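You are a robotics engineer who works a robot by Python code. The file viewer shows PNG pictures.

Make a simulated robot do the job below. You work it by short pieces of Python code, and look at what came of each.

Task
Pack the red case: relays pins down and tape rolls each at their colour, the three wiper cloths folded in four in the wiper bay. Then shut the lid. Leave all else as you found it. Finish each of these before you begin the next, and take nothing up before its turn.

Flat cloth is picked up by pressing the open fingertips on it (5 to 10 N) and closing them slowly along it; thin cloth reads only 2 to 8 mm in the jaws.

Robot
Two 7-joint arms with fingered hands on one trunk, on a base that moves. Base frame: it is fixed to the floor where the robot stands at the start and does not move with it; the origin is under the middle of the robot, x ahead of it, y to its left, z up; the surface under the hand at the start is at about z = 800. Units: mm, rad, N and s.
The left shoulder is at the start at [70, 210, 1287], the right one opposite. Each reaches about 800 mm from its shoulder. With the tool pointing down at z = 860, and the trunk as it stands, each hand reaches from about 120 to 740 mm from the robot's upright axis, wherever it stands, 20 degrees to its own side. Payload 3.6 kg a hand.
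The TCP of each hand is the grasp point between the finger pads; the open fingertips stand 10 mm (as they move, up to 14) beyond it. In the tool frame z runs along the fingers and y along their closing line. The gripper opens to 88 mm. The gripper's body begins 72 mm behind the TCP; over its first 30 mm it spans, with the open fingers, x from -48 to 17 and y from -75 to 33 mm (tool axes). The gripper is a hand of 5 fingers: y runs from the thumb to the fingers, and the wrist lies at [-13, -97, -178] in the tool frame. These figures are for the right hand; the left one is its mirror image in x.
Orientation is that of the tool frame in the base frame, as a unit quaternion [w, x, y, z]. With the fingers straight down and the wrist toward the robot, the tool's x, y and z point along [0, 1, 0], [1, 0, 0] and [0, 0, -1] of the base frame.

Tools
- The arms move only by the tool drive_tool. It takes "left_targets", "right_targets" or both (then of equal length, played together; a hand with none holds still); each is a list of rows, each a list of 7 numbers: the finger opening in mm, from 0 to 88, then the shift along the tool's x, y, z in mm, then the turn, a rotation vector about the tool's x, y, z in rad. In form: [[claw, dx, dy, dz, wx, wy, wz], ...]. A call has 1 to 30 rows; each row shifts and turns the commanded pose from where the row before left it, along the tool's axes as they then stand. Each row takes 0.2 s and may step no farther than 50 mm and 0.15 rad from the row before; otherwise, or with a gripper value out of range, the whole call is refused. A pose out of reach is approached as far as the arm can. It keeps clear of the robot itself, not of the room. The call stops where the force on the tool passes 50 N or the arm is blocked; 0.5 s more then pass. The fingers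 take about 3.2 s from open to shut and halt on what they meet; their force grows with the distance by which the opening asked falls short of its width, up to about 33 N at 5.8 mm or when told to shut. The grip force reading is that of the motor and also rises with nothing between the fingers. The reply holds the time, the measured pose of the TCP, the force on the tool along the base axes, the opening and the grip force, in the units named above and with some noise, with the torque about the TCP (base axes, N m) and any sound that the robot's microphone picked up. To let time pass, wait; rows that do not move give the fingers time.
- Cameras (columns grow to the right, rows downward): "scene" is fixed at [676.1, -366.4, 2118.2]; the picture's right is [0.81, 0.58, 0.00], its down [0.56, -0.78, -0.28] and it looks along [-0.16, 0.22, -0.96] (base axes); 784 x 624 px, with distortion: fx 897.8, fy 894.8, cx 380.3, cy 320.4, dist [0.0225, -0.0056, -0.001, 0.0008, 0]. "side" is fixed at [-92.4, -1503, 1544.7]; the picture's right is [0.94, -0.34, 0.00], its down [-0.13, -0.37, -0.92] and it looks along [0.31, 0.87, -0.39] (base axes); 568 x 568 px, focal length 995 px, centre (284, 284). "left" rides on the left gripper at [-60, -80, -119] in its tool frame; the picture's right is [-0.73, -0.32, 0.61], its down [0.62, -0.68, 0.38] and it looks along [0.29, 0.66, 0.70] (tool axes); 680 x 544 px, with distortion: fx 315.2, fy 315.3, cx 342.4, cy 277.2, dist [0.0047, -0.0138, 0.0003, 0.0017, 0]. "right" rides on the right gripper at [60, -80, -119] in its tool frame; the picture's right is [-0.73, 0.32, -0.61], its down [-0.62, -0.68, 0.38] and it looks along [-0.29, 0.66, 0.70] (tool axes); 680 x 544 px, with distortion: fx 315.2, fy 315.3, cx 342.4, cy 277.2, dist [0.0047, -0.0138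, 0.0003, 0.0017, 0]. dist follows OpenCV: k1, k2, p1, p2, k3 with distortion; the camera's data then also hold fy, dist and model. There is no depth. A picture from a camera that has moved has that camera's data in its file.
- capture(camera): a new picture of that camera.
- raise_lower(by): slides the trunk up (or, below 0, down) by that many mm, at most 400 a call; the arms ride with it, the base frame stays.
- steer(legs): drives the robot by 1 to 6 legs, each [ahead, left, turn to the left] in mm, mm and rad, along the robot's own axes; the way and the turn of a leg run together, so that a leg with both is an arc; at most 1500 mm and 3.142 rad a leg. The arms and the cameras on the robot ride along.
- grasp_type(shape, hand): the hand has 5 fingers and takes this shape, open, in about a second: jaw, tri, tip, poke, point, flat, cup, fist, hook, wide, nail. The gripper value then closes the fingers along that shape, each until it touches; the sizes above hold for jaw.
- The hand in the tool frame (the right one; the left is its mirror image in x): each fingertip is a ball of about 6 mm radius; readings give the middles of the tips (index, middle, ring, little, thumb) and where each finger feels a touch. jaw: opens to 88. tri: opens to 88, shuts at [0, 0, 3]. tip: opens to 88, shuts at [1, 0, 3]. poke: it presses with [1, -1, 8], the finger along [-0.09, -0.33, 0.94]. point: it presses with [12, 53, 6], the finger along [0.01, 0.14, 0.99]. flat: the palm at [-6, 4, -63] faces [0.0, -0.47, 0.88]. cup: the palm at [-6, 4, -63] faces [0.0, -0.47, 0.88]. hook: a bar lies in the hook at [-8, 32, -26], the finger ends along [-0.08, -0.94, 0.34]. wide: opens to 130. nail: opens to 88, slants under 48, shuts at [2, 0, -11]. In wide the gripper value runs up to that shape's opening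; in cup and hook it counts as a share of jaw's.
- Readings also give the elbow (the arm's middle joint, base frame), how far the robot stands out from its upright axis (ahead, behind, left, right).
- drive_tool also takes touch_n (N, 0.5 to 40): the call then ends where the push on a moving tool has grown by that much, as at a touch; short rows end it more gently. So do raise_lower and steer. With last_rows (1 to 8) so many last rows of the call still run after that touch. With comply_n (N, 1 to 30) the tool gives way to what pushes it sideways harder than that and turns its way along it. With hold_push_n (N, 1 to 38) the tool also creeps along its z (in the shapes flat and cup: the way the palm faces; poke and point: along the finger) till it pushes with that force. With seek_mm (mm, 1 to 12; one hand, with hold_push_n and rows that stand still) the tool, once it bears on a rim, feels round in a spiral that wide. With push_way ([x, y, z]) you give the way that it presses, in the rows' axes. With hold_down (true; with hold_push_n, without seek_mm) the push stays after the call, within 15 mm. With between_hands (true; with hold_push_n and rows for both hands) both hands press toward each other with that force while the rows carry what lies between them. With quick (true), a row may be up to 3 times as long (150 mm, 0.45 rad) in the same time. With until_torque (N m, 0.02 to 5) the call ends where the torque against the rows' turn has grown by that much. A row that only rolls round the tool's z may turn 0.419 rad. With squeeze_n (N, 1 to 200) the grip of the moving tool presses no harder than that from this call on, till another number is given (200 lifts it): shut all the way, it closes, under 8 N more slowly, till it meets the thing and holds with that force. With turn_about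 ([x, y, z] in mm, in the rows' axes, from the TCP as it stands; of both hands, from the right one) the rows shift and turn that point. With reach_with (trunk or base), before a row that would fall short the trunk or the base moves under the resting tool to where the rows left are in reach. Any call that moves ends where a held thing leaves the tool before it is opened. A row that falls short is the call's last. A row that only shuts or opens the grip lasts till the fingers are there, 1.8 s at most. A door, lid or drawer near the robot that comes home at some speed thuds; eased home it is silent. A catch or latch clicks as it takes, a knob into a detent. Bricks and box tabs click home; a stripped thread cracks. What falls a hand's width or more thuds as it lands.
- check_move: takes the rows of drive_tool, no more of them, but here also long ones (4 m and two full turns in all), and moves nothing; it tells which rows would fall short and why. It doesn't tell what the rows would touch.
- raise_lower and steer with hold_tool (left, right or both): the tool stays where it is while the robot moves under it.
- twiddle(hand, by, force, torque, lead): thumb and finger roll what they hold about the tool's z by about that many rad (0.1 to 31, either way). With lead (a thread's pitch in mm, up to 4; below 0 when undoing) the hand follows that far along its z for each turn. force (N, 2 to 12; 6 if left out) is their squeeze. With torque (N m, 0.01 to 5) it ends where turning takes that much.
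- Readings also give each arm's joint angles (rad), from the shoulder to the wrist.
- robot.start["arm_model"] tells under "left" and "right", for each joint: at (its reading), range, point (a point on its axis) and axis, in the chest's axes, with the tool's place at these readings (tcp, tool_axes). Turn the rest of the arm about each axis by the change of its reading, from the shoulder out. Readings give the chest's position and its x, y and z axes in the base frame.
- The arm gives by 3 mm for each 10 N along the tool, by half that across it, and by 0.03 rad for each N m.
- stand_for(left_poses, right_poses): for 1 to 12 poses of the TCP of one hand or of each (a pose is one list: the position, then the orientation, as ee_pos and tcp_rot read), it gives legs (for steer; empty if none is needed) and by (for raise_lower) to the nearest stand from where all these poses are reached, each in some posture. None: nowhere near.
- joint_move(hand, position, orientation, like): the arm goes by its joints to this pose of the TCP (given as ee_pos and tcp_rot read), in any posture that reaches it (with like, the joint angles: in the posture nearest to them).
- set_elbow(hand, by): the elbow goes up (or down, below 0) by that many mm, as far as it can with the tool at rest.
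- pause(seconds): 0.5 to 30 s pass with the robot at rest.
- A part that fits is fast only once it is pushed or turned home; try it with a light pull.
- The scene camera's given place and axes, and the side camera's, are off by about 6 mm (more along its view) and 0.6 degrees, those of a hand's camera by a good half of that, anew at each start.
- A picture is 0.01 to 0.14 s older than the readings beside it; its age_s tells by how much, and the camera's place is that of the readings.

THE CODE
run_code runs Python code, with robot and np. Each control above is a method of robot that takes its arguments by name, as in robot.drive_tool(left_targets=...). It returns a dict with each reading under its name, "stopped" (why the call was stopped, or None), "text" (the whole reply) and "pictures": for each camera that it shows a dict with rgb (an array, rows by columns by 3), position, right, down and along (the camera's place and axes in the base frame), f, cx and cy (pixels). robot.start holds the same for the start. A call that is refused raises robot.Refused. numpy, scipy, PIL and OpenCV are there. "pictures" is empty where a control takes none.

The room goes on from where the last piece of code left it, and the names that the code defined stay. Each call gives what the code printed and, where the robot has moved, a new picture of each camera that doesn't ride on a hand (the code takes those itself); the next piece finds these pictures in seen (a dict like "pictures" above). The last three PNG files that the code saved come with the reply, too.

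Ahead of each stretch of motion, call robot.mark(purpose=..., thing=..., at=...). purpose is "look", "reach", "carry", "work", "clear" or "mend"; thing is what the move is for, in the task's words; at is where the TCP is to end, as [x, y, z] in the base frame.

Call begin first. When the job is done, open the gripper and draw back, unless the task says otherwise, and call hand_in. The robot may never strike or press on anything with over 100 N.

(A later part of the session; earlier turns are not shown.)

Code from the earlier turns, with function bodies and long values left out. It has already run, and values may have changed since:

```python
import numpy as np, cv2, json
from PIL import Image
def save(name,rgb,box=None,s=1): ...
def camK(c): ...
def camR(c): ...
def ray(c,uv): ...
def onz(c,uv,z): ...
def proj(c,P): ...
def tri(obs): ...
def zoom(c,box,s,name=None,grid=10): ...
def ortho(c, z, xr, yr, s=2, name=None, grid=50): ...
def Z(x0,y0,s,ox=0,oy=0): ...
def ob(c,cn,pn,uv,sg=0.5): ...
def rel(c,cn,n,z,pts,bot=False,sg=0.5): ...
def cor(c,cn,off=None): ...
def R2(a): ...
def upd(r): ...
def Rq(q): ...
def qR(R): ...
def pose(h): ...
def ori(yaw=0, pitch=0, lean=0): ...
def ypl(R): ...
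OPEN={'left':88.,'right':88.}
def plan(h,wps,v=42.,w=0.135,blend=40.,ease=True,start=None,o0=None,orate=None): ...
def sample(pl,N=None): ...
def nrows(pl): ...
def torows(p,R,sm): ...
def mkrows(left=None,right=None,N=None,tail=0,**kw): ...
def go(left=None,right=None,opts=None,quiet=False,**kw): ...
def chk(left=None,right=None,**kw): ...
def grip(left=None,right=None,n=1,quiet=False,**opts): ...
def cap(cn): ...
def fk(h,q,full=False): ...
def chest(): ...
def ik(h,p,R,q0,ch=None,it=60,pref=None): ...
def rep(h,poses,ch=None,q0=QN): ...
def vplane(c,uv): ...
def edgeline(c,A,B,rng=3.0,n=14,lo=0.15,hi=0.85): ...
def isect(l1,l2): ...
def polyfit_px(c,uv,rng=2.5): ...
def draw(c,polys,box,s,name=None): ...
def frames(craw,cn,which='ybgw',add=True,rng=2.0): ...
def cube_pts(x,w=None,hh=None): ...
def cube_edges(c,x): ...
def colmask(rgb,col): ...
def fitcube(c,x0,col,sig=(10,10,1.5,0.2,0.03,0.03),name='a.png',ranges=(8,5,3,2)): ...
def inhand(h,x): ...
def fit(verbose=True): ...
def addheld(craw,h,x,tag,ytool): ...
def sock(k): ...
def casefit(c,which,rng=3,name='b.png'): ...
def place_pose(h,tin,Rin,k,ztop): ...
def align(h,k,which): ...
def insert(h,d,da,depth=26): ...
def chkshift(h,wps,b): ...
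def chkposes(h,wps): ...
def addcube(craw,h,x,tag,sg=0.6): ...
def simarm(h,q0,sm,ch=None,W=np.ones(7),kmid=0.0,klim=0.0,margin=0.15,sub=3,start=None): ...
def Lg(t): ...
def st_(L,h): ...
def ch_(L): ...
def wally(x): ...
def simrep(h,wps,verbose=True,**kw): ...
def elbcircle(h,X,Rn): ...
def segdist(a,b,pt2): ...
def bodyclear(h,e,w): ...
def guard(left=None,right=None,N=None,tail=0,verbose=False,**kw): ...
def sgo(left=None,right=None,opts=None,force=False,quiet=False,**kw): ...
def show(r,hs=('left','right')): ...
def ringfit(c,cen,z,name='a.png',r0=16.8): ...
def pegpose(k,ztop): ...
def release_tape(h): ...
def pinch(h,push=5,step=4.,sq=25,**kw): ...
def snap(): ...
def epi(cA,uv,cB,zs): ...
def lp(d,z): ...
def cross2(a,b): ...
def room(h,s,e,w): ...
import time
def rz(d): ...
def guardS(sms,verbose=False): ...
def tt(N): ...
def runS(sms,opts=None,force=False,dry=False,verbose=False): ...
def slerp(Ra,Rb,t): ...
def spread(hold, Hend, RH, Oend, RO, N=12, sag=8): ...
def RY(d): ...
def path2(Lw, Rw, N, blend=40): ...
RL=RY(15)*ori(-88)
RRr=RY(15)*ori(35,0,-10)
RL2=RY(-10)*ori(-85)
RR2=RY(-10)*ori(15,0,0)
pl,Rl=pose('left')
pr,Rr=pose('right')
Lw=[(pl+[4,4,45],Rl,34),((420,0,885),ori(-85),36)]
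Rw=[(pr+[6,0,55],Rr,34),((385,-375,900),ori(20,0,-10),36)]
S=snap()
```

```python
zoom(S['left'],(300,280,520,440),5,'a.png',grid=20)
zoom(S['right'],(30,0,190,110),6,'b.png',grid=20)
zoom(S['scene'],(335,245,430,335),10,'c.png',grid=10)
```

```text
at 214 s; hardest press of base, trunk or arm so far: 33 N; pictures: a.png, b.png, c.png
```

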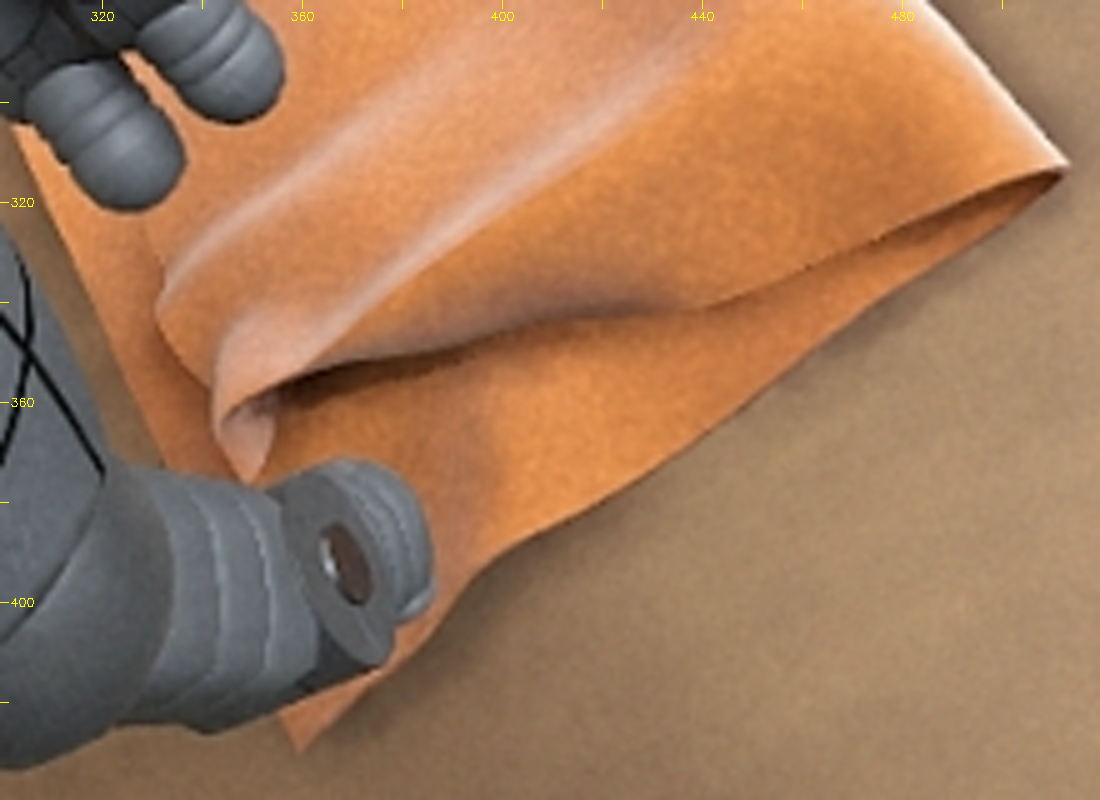

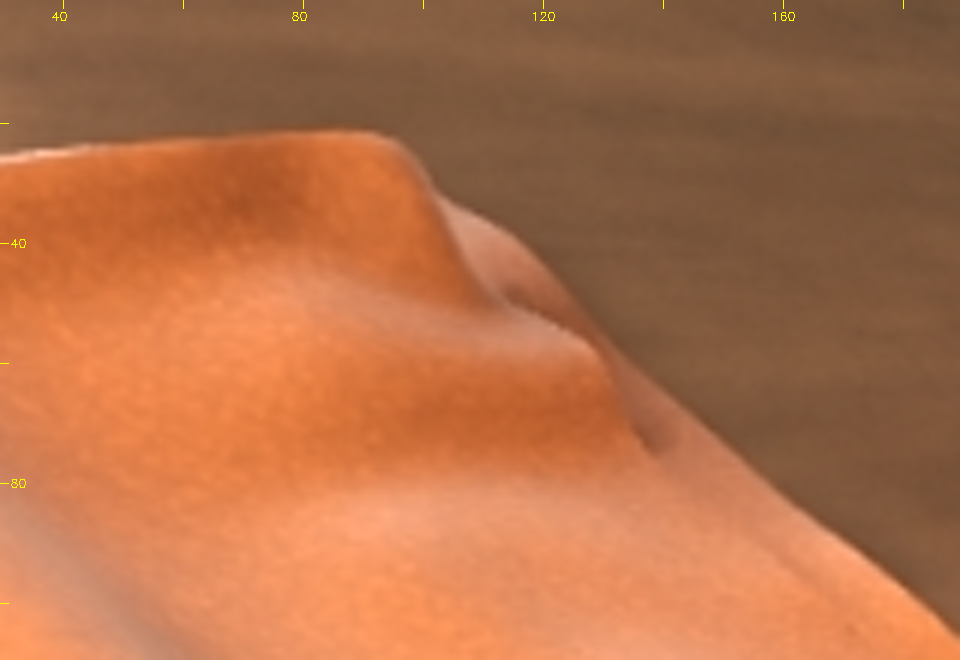

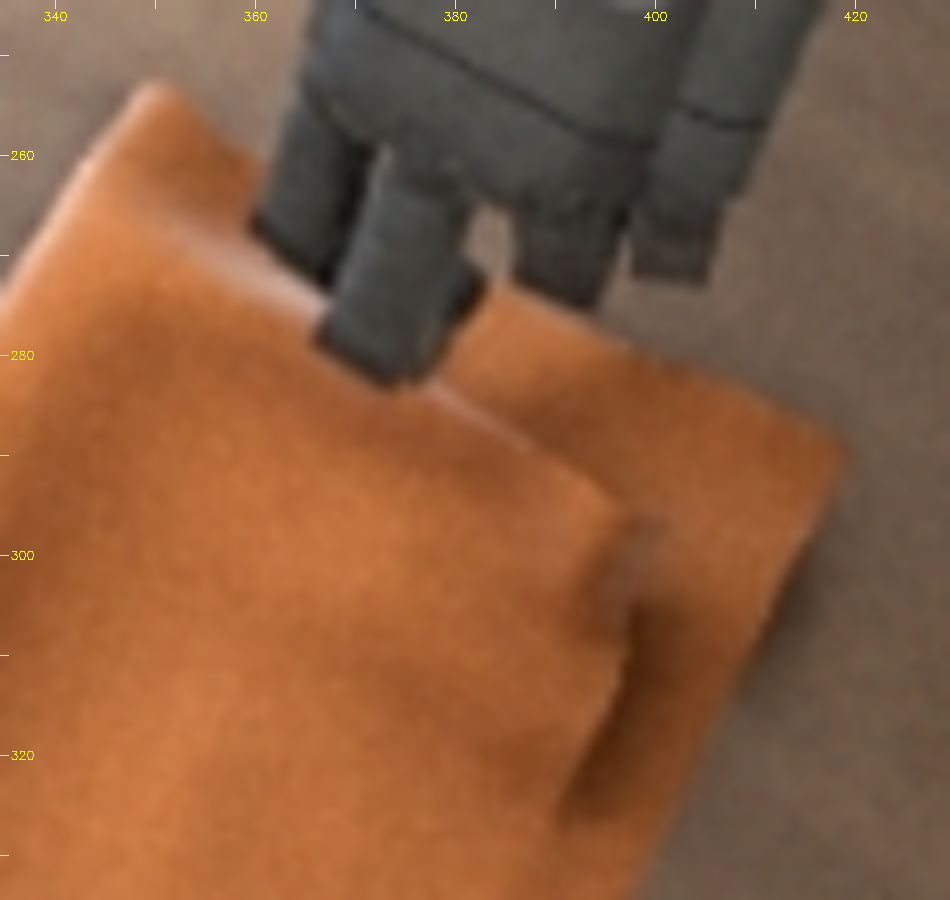

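```python
def T3(**kw):
    P,e=tri([(S[k],np.array(v,float)) for k,v in kw.items()]);print(P.round(1),[list(x) for x in e]);return P
T3(left=(346,358),scene=(396,296),right=(94,23))
T3(left=(350,376),scene=(400.5,298))
T3(left=(331,342),scene=(396.5,312),right=(127,56))
T3(left=(360,430),scene=(419.5,289))
T3(left=(513,313),scene=(350,253))
for uv in[(350,376),(343,362),(360,354),(400,346),(440,341)]:
    print(uv,[onz(S['left'],np.array(uv,float),z).round(0) for z in(805,812,820)])
zoom(S['right'],(160,140,300,270),7,'b.png',grid=20)
zoom(S['scene'],(265,370,375,440),9,'c.png',grid=10)
```

```text
[459.8 -21.1 826.7] [[np.float64(-0.3), np.float64(0.5)], [np.float64(-0.3), np.float64(-0.4)], [np.float64(0.8), np.float64(0.6)]]
[467.  -15.6 814.2] [[np.float64(0.8), np.float64(-2.0)], [np.float64(0.9), np.float64(-0.2)]]
[474.6 -43.1 814.8] [[np.float64(1.4), np.float64(3.1)], [np.float64(-1.4), np.float64(2.5)], [np.float64(-2.0), np.float64(-3.7)]]
[479.8  16.2 802. ] [[np.float64(0.2), np.float64(-0.8)], [np.float64(0.3), np.float64(-0.1)]]
[ 3.579e+02 -2.000e-01  8.062e+02] [[np.float64(-0.1), np.float64(0.1)], [np.float64(-0.0), np.float64(-0.0)]]
(350, 376) [array([473., -19., 805.]), array([469., -16., 812.]), array([465., -12., 820.])]
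(343, 362) [array([476., -32., 805.]), array([472., -28., 812.]), array([467., -24., 820.])]
(360, 354) [array([460., -30., 805.]), array([456., -26., 812.]), array([452., -22., 820.])]
(400, 346) [array([429., -19., 805.]), array([426., -16., 812.]), array([423., -12., 820.])]
(440, 341) [array([403.,  -8., 805.]), array([401.,  -5., 812.]), array([399.,  -2., 820.])]
at 214 s; hardest press of base, trunk or arm so far: 33 N; pictures: b.png, c.png
```

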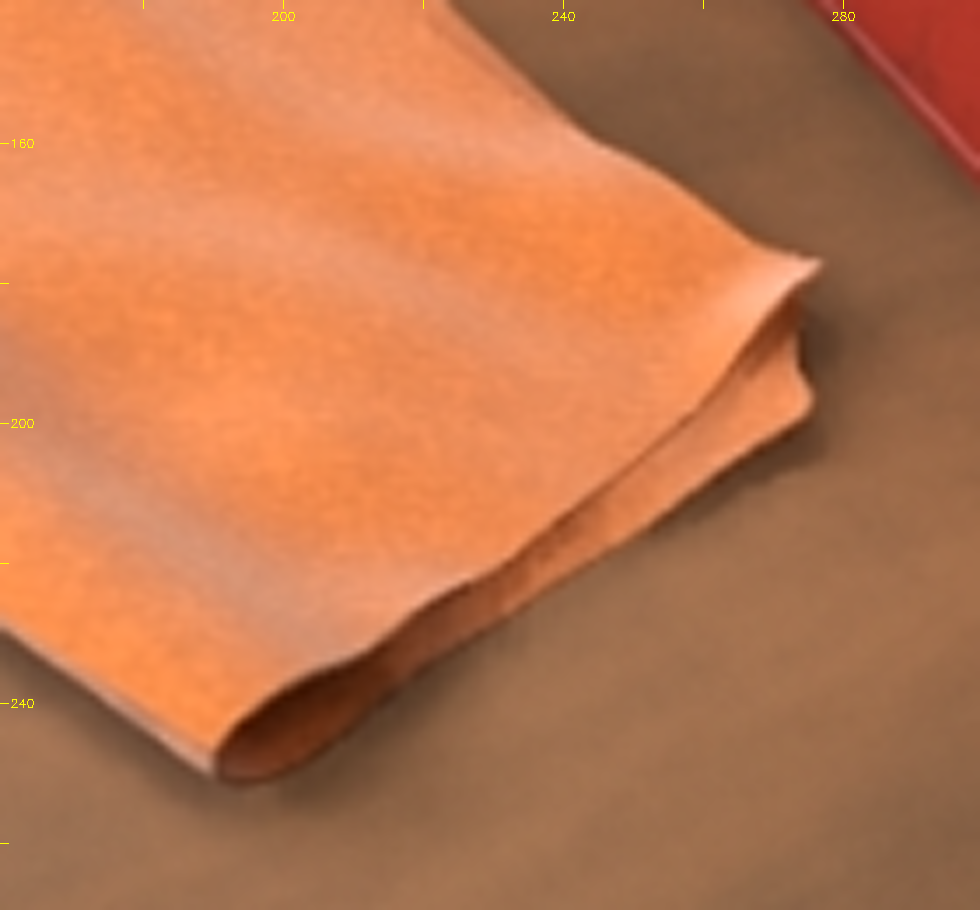

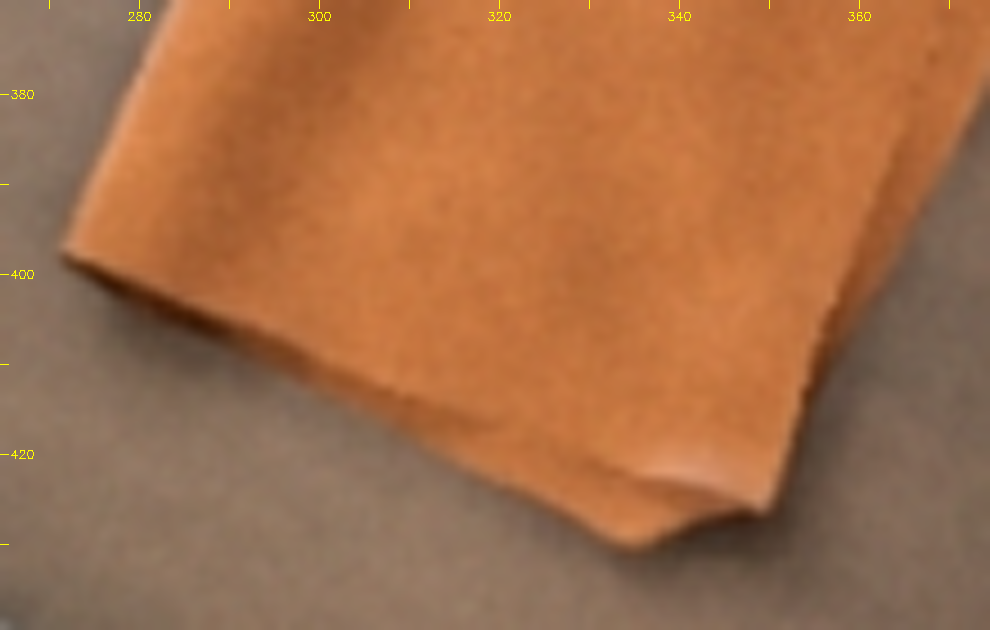

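```python
T=np.array([422,-18,817.])
robot.mark(purpose='reach',thing='left end of the half-folded orange wiper cloth',at=[422,-18,812])
sgo(left=[(T+[0,4,30],ori(-81),32),(T,ori(-81),32)],v=25,blend=15)
grip(left=32,n=4,hold_push_n=6)
pinch('left',6,step=5)
S=snap()
ortho(S['scene'],805,(260,600),(-320,100),2.5,'a.png')
zoom(S['left'],(250,200,600,520),3,'b.png',grid=20)
zoom(S['right'],(0,0,300,270),3.5,'c.png',grid=20)
```

```text
left: 5 rows, joint margin 0.66 (j4, row 1), room 41, worst swing 41, body 147, err 0, end q [ 0.71  1.06 -1.43  1.71  1.7  -0.61 -1.12] elbow [ 227.  232. 1154.] OK
left t 215.1 [422.1 -18.2 817.2] [-81.17   0.12  -0.11] F [-0.1, 0.0, 0.5] open 31.9 grip 0.0 touch None
   elbows [229.0, 234.0, 1158.0] [227.0, -709.0, 1182.0]
left t 216.2 [422.2 -18.6 811.3] [-81.28   0.24  -0.1 ] F [-1.2, 0.1, 2.5] open 31.9 grip 0.0 touch None
left t 220.3 [421.1 -19.  810.1] [-81.28   0.24  -0.1 ] F [-1.7, 0.0, 7.4] open 6.4 grip 24.5 touch None
at 221 s; hardest press of base, trunk or arm so far: 33 N; pictures: scene, side, a.png, b.png, c.png
```

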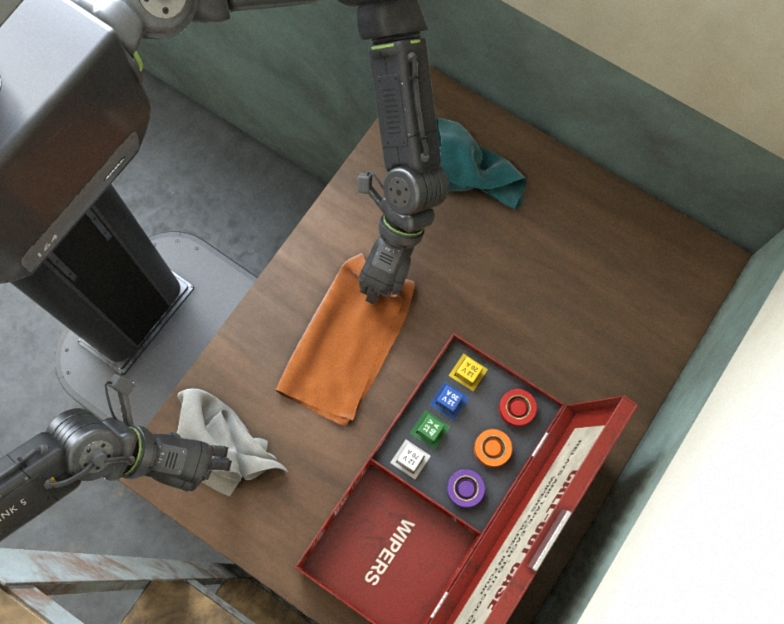

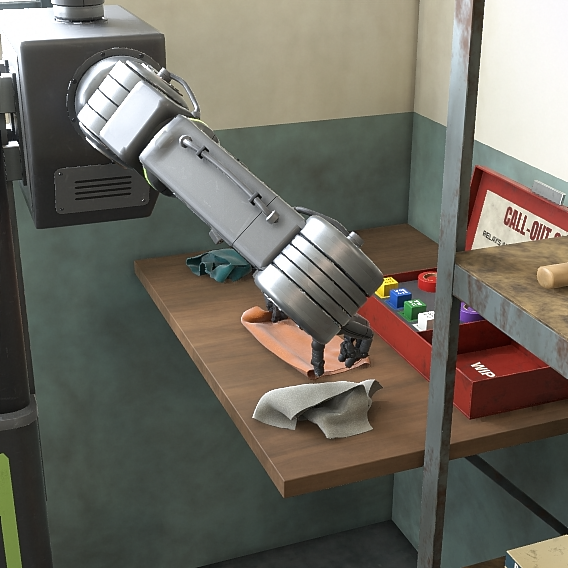

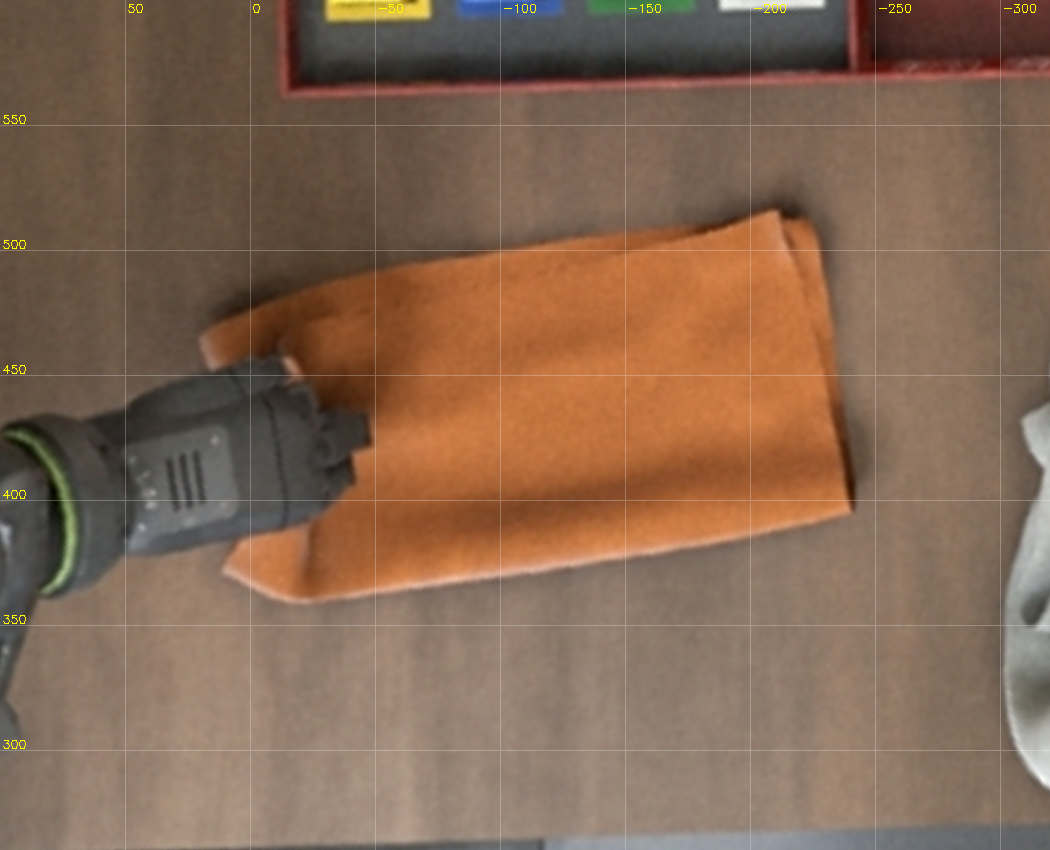

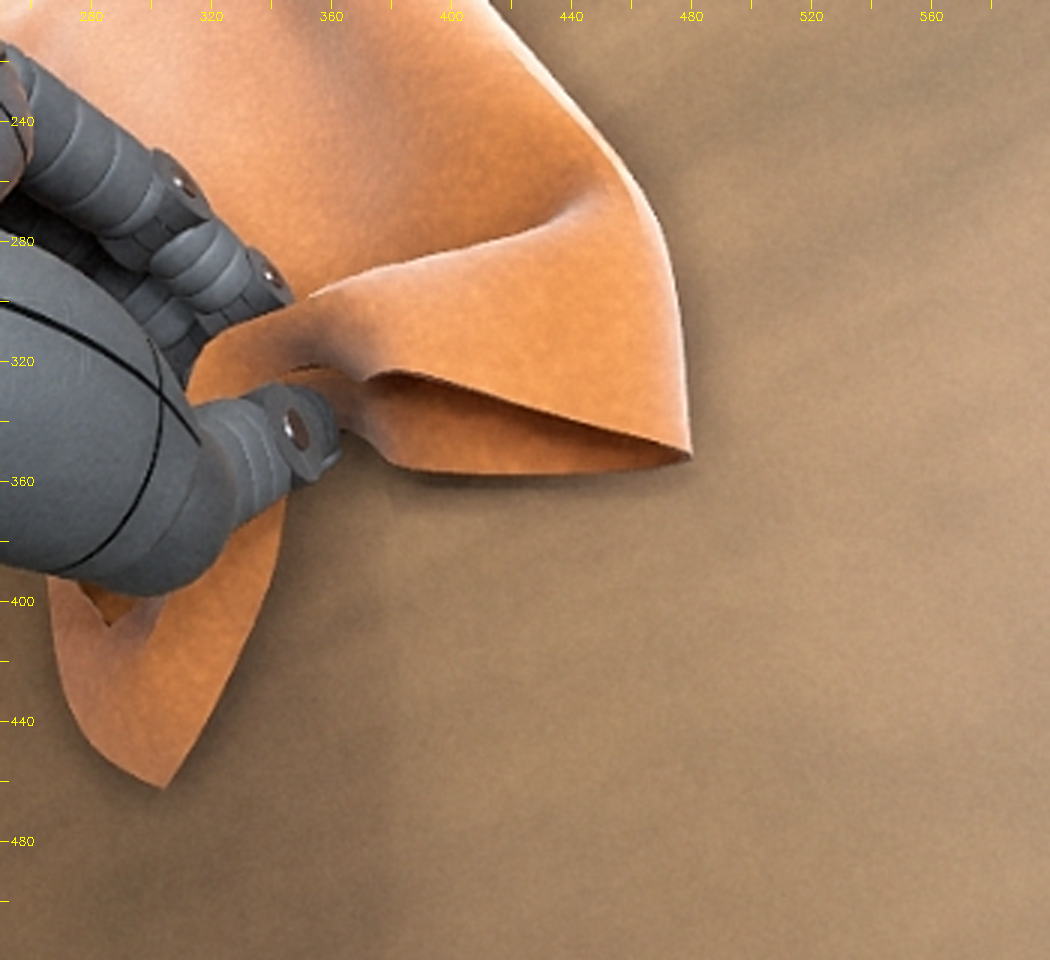

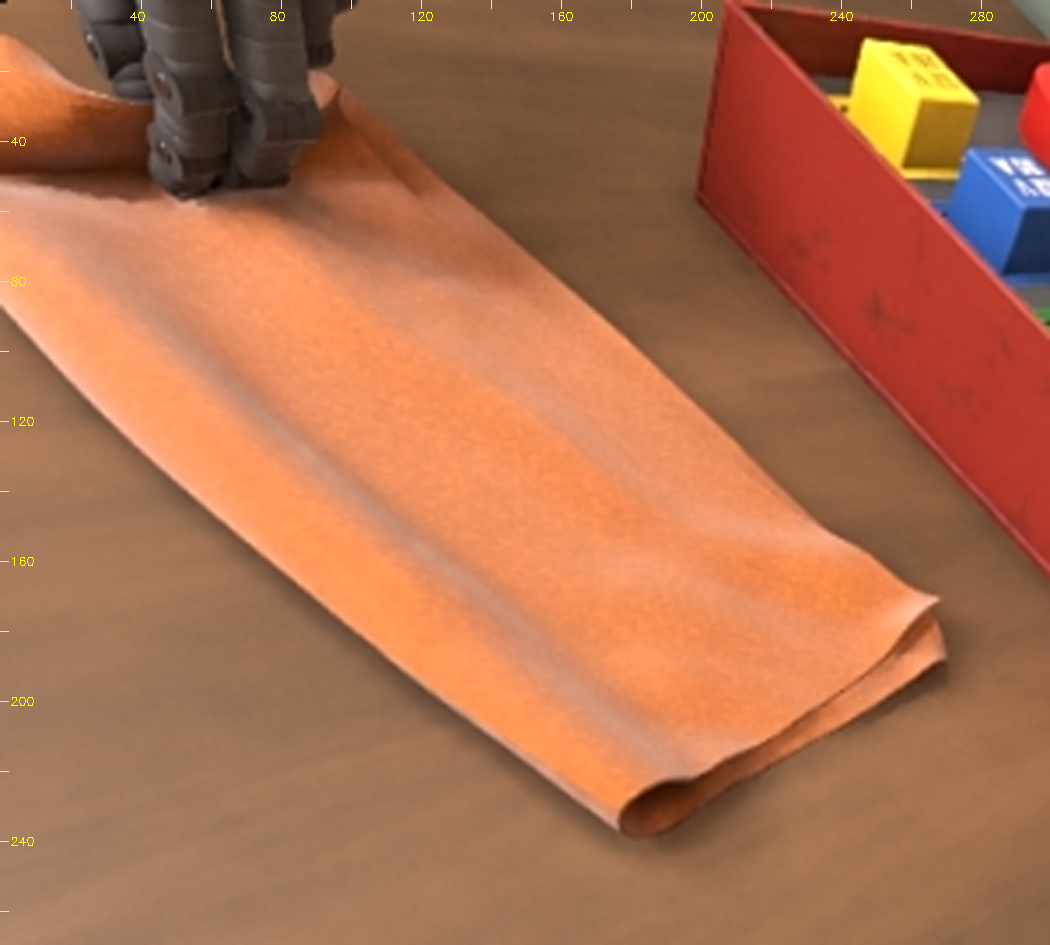

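```python
robot.mark(purpose='work',thing='orange wiper cloth (second fold)',at=[448,-200,826])
sgo(left=[((424,-36,855),ori(-81,0),0),((432,-95,888),ori(-81,-10),0),((442,-160,866),ori(-81,-20),0)],v=24,blend=30)
S=snap()
ortho(S['scene'],805,(260,600),(-320,100),2.5,'a.png')
Image.fromarray(S['left']['rgb']).resize((1020,816)).save('b.png')
zoom(S['right'],(0,0,340,290),3,'c.png',grid=20)
```

```text
left: 9 rows, joint margin 0.33 (j6, row 9), room 57, worst swing 57, body 110, err 0, end q [ 0.99  0.61 -1.56  1.8   1.08 -1.08 -0.2 ] elbow [ 334.  131. 1138.] OK
left t 223.6 [ 443.3 -159.1  863.8] [-80.93 -20.24   0.13] F [-0.9, -0.7, -0.8] open 5.3 grip 25.3 touch None
   elbows [334.0, 132.0, 1136.0] [226.0, -709.0, 1182.0]
at 224 s; hardest press of base, trunk or arm so far: 33 N; pictures: scene, side, a.png, b.png, c.png
```

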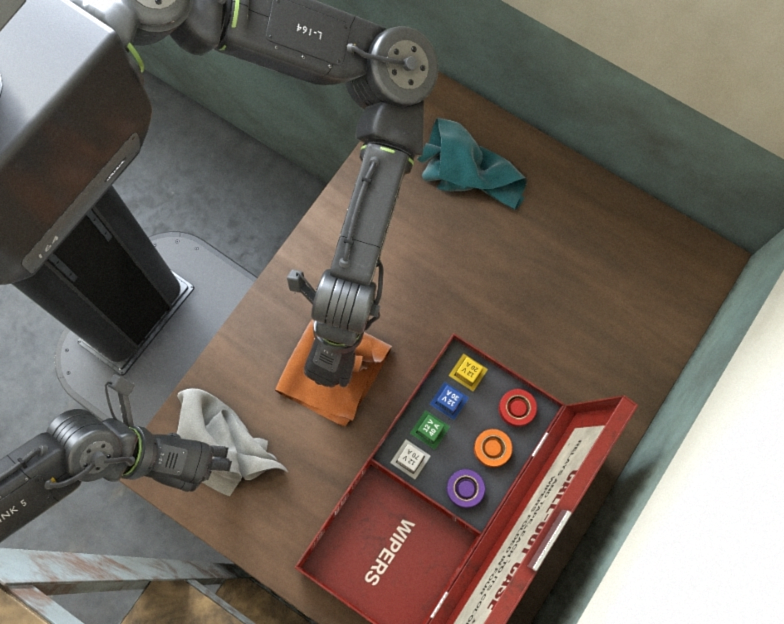

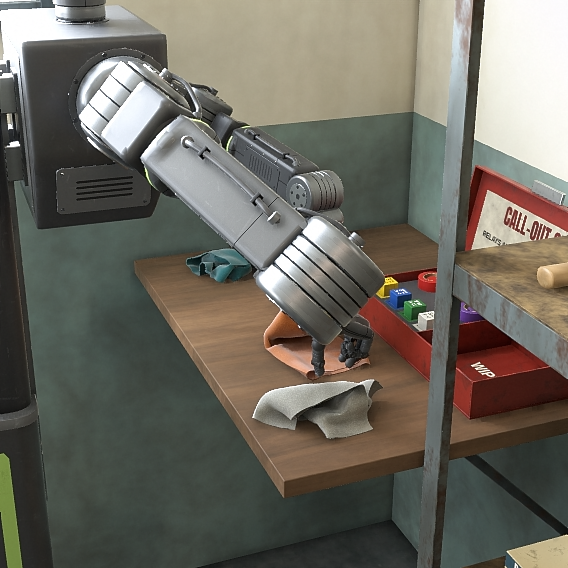

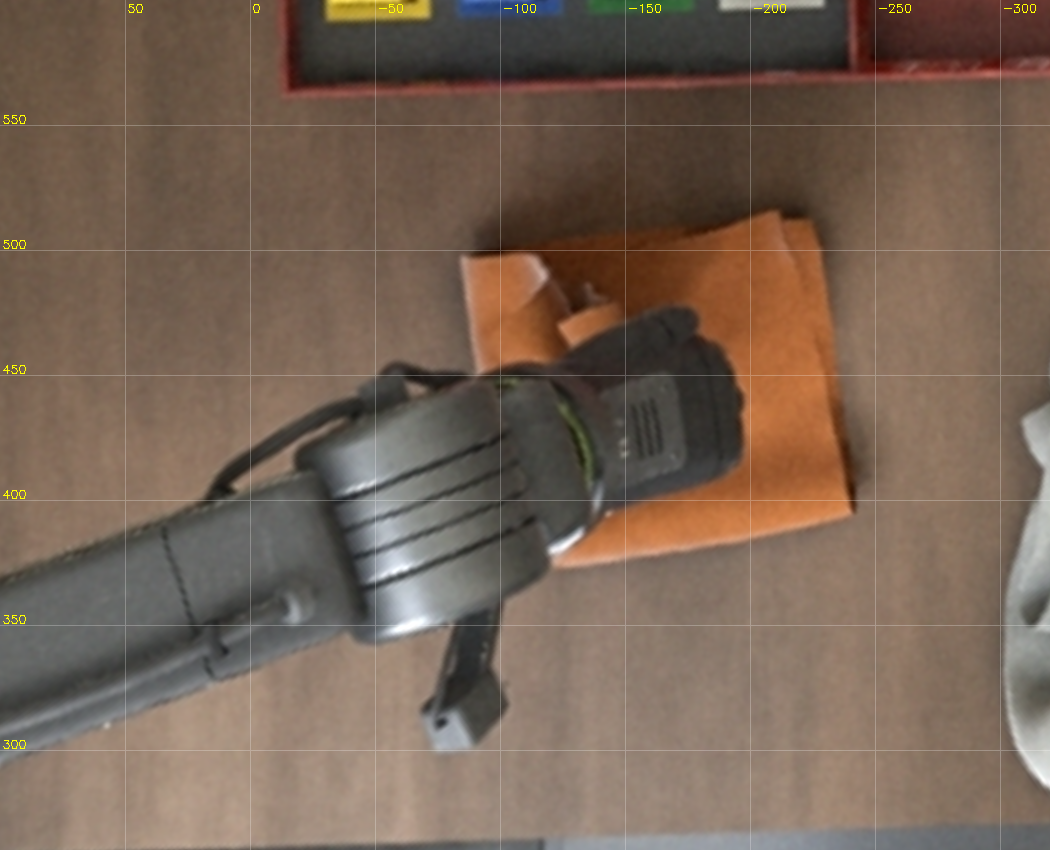

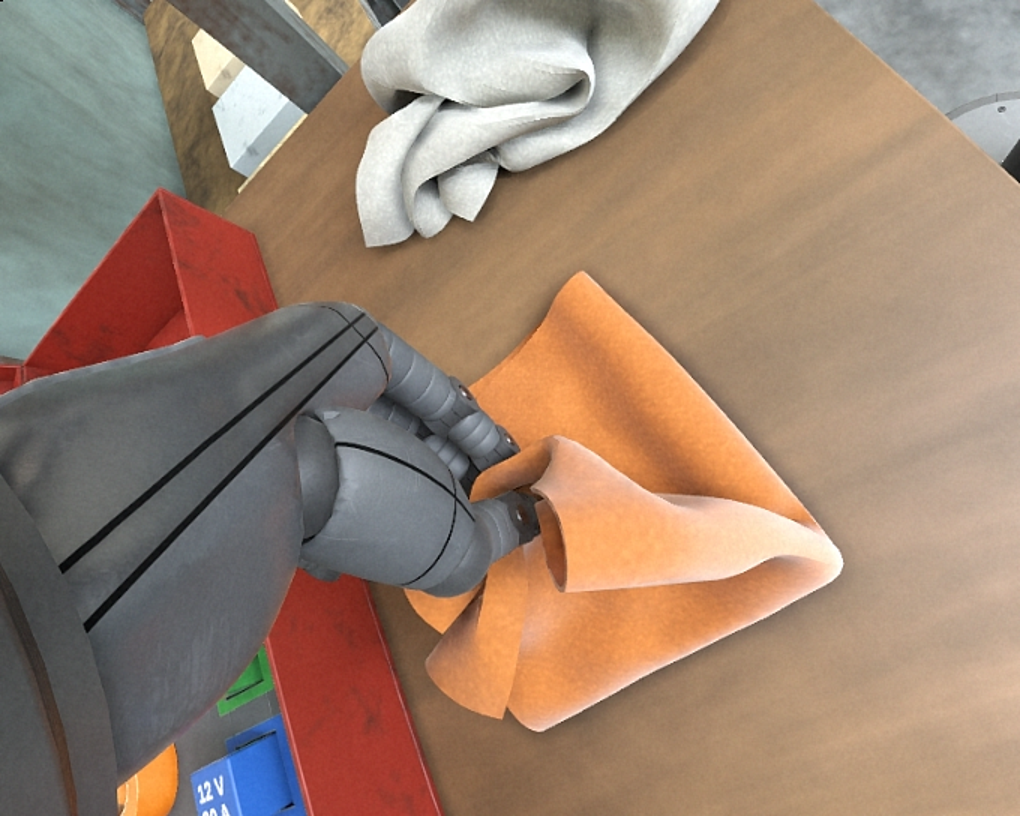

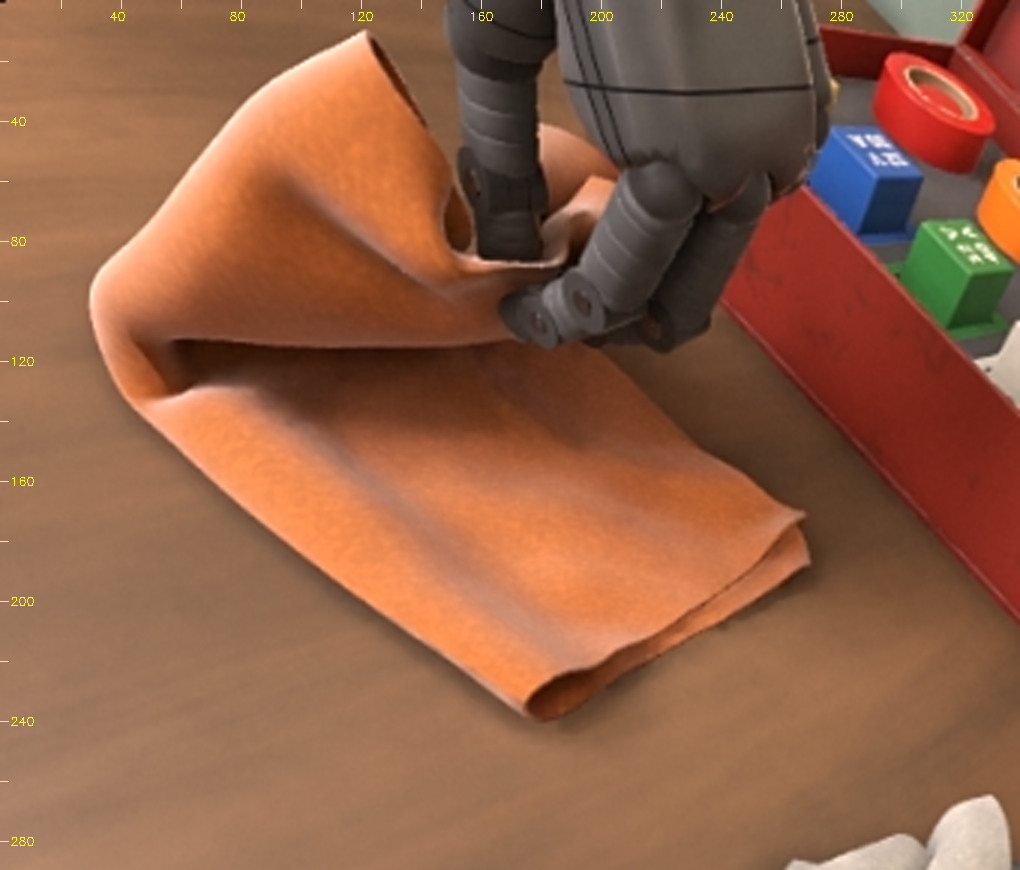

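```python
sgo(left=[((447,-188,848),ori(-81,-27),0),((449,-202,825),ori(-81,-33),0)],v=18,blend=20)
S=snap()
ortho(S['scene'],805,(260,600),(-320,100),2.5,'a.png')
Image.fromarray(S['left']['rgb']).resize((1020,816)).save('b.png')
zoom(S['right'],(0,0,340,290),3,'c.png',grid=20)
```

```text
left: 5 rows, joint margin 0.18 (j6, row 5), room 178, worst swing 178, body 79, err 0, end q [ 0.99  0.31 -1.64  1.5   1.03 -1.24 -0.13] elbow [ 362.   43. 1117.] OK
left t 225.0 [ 449.4 -203.   825.8] [-80.95 -32.85  -0.28] F [-0.8, -1.5, -0.6] open 5.3 grip 24.7 touch None
   elbows [365.0, 45.0, 1123.0] [226.0, -709.0, 1182.0]
at 225 s; hardest press of base, trunk or arm so far: 33 N; pictures: scene, side, a.png, b.png, c.png
```

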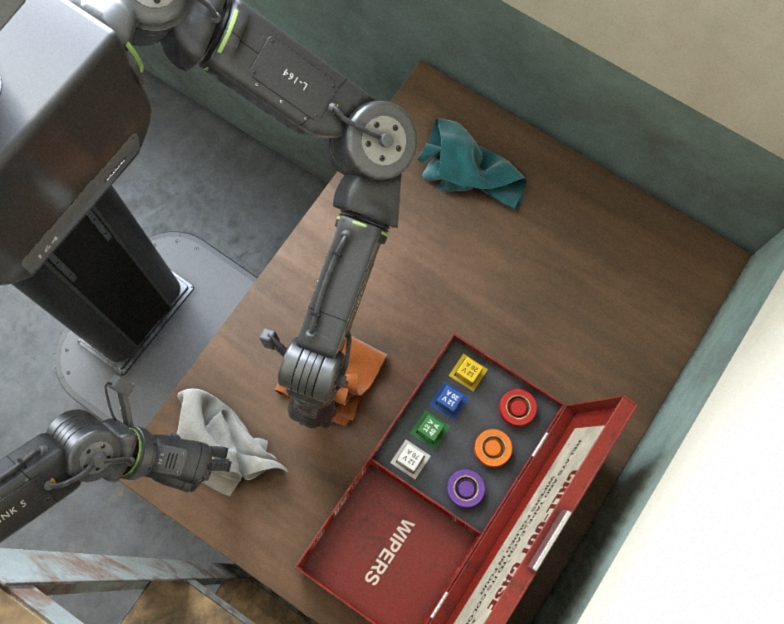

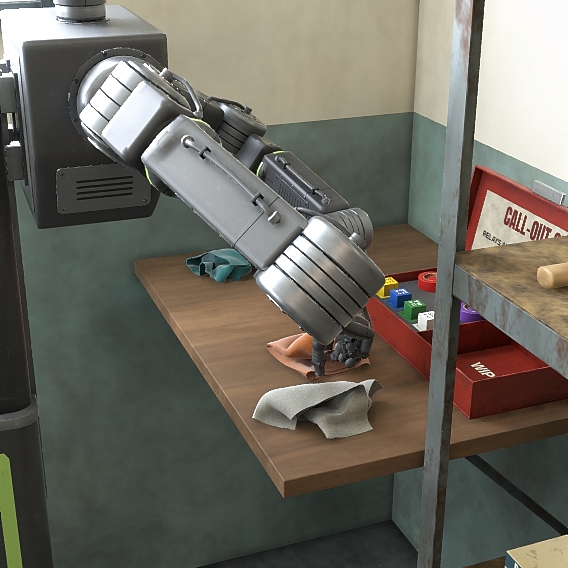

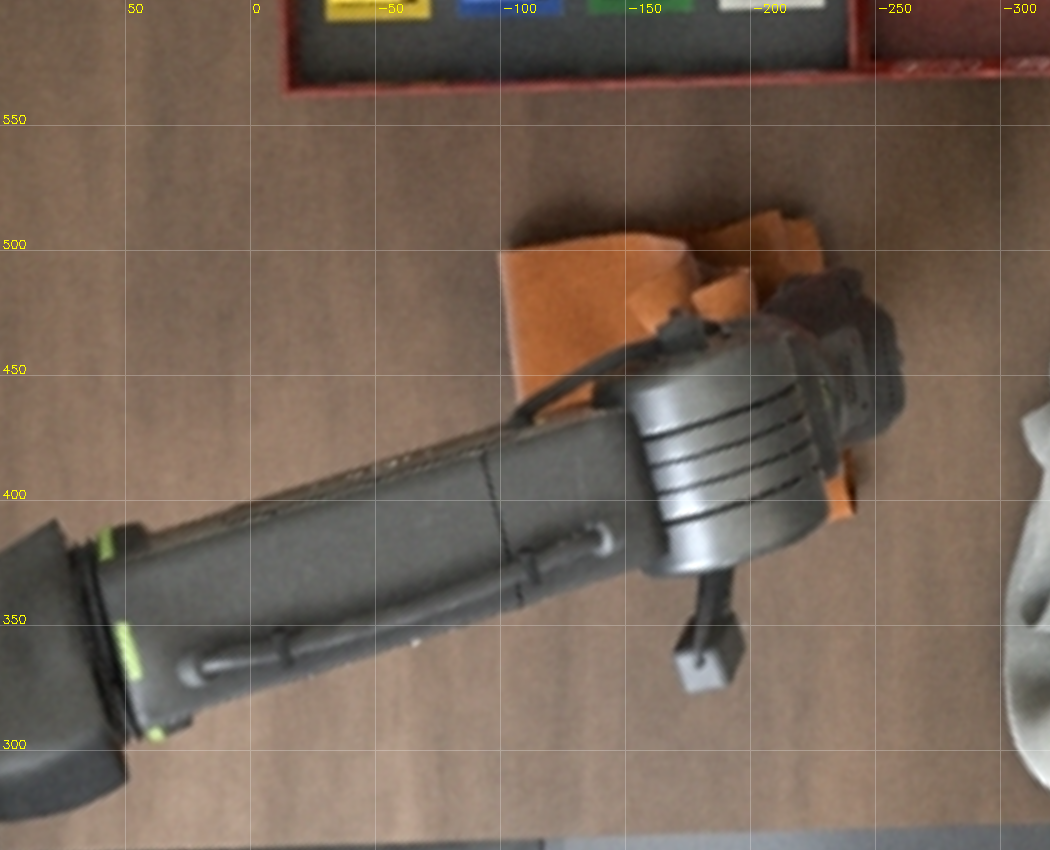

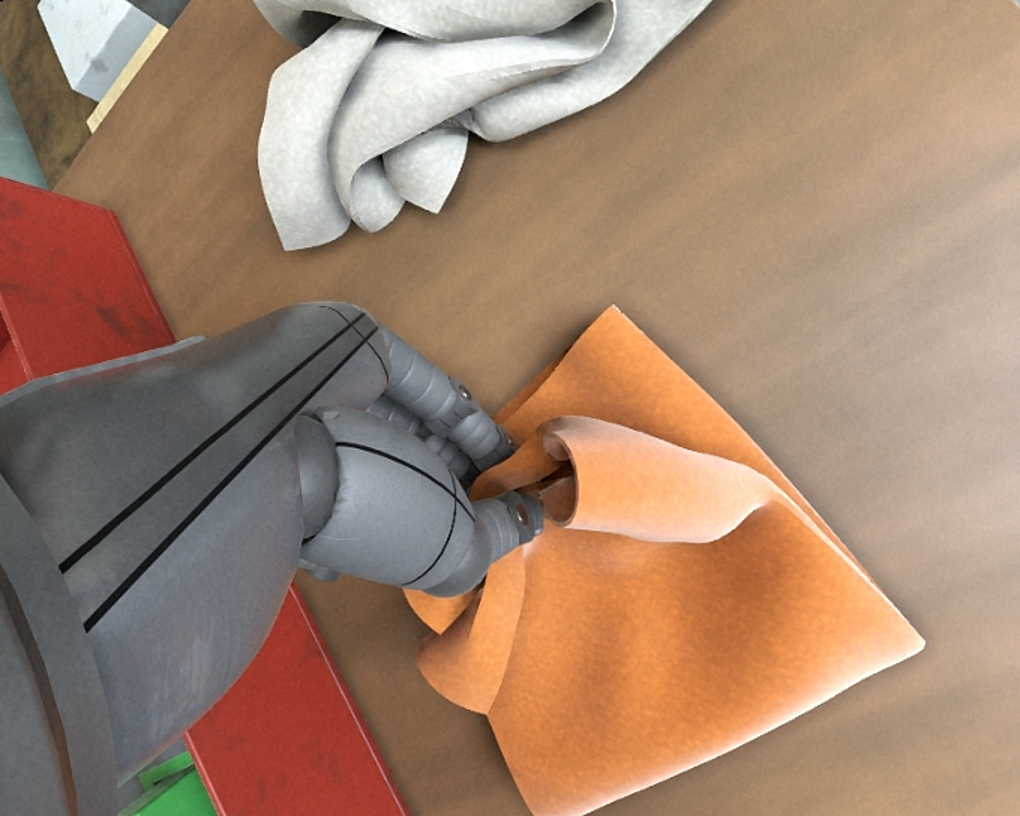

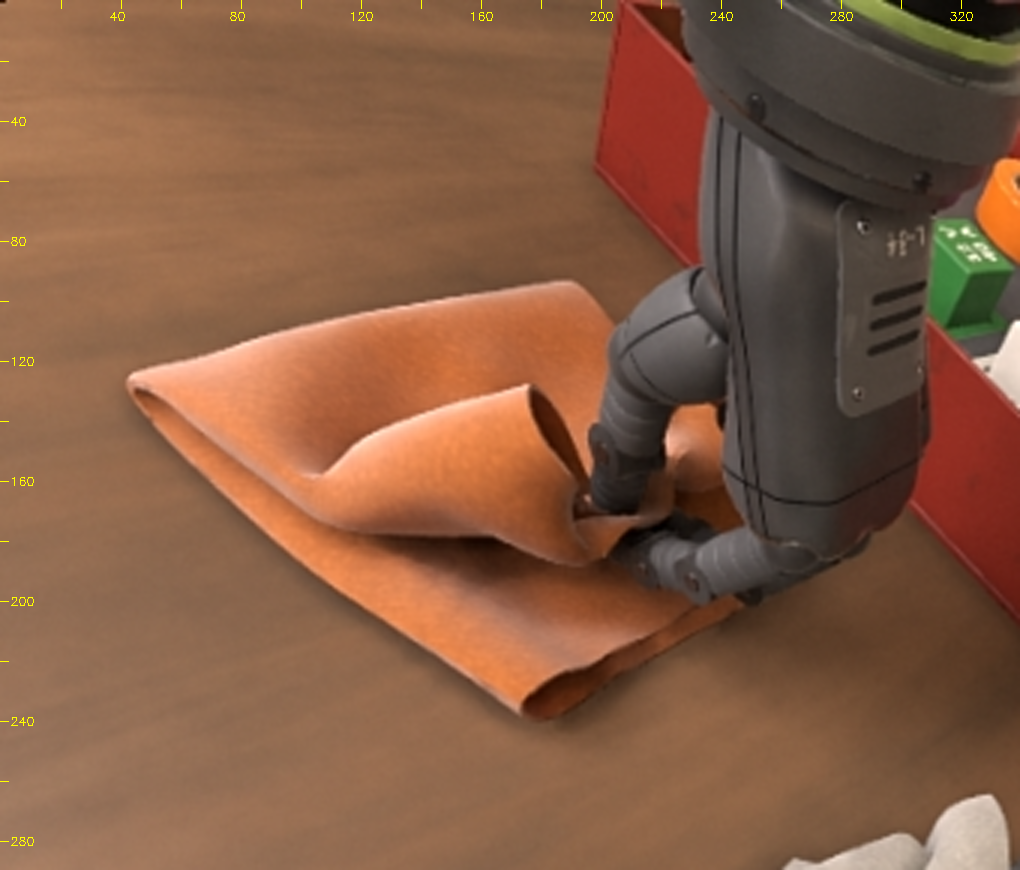

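```python
robot.mark(purpose='clear',thing='orange wiper cloth (second fold made)',at=[445,-180,895])
pl,Rl=pose('left')
r=upd(robot.drive_tool(left_targets=torows(pl,Rl,[(pl+[0,-3,2],Rl,14),(pl+[1,-7,4],Rl,24),(pl+[2,-12,8],Rl,34),(pl+[2,-16,20],Rl,40)])));OPEN['left']=40
sgo(left=[(pl+[2,-14,50],ori(-75,-20),40),((448,-150,905),ori(-60,0),40)],v=30,blend=20)
S=snap()
ortho(S['scene'],810,(260,600),(-320,100),2.5,'a.png')
Image.fromarray(S['left']['rgb']).resize((1020,816)).save('b.png')
zoom(S['right'],(0,0,340,290),3,'c.png',grid=20)
```

```text
left: 7 rows, joint margin 0.23 (j6, row 1), room 99, worst swing 99, body 84, err 0, end q [ 0.92  0.88 -1.51  2.04  0.86 -0.74  0.23] elbow [ 287.  195. 1155.] OK
left t 228.4 [ 447.6 -148.6  905.7] [-59.73  -0.08  -0.14] F [-0.2, -1.1, 0.6] open 37.2 grip 0.1 touch None
   elbows [284.0, 197.0, 1153.0] [226.0, -709.0, 1182.0]
at 228 s; hardest press of base, trunk or arm so far: 33 N; pictures: scene, side, a.png, b.png, c.png
```

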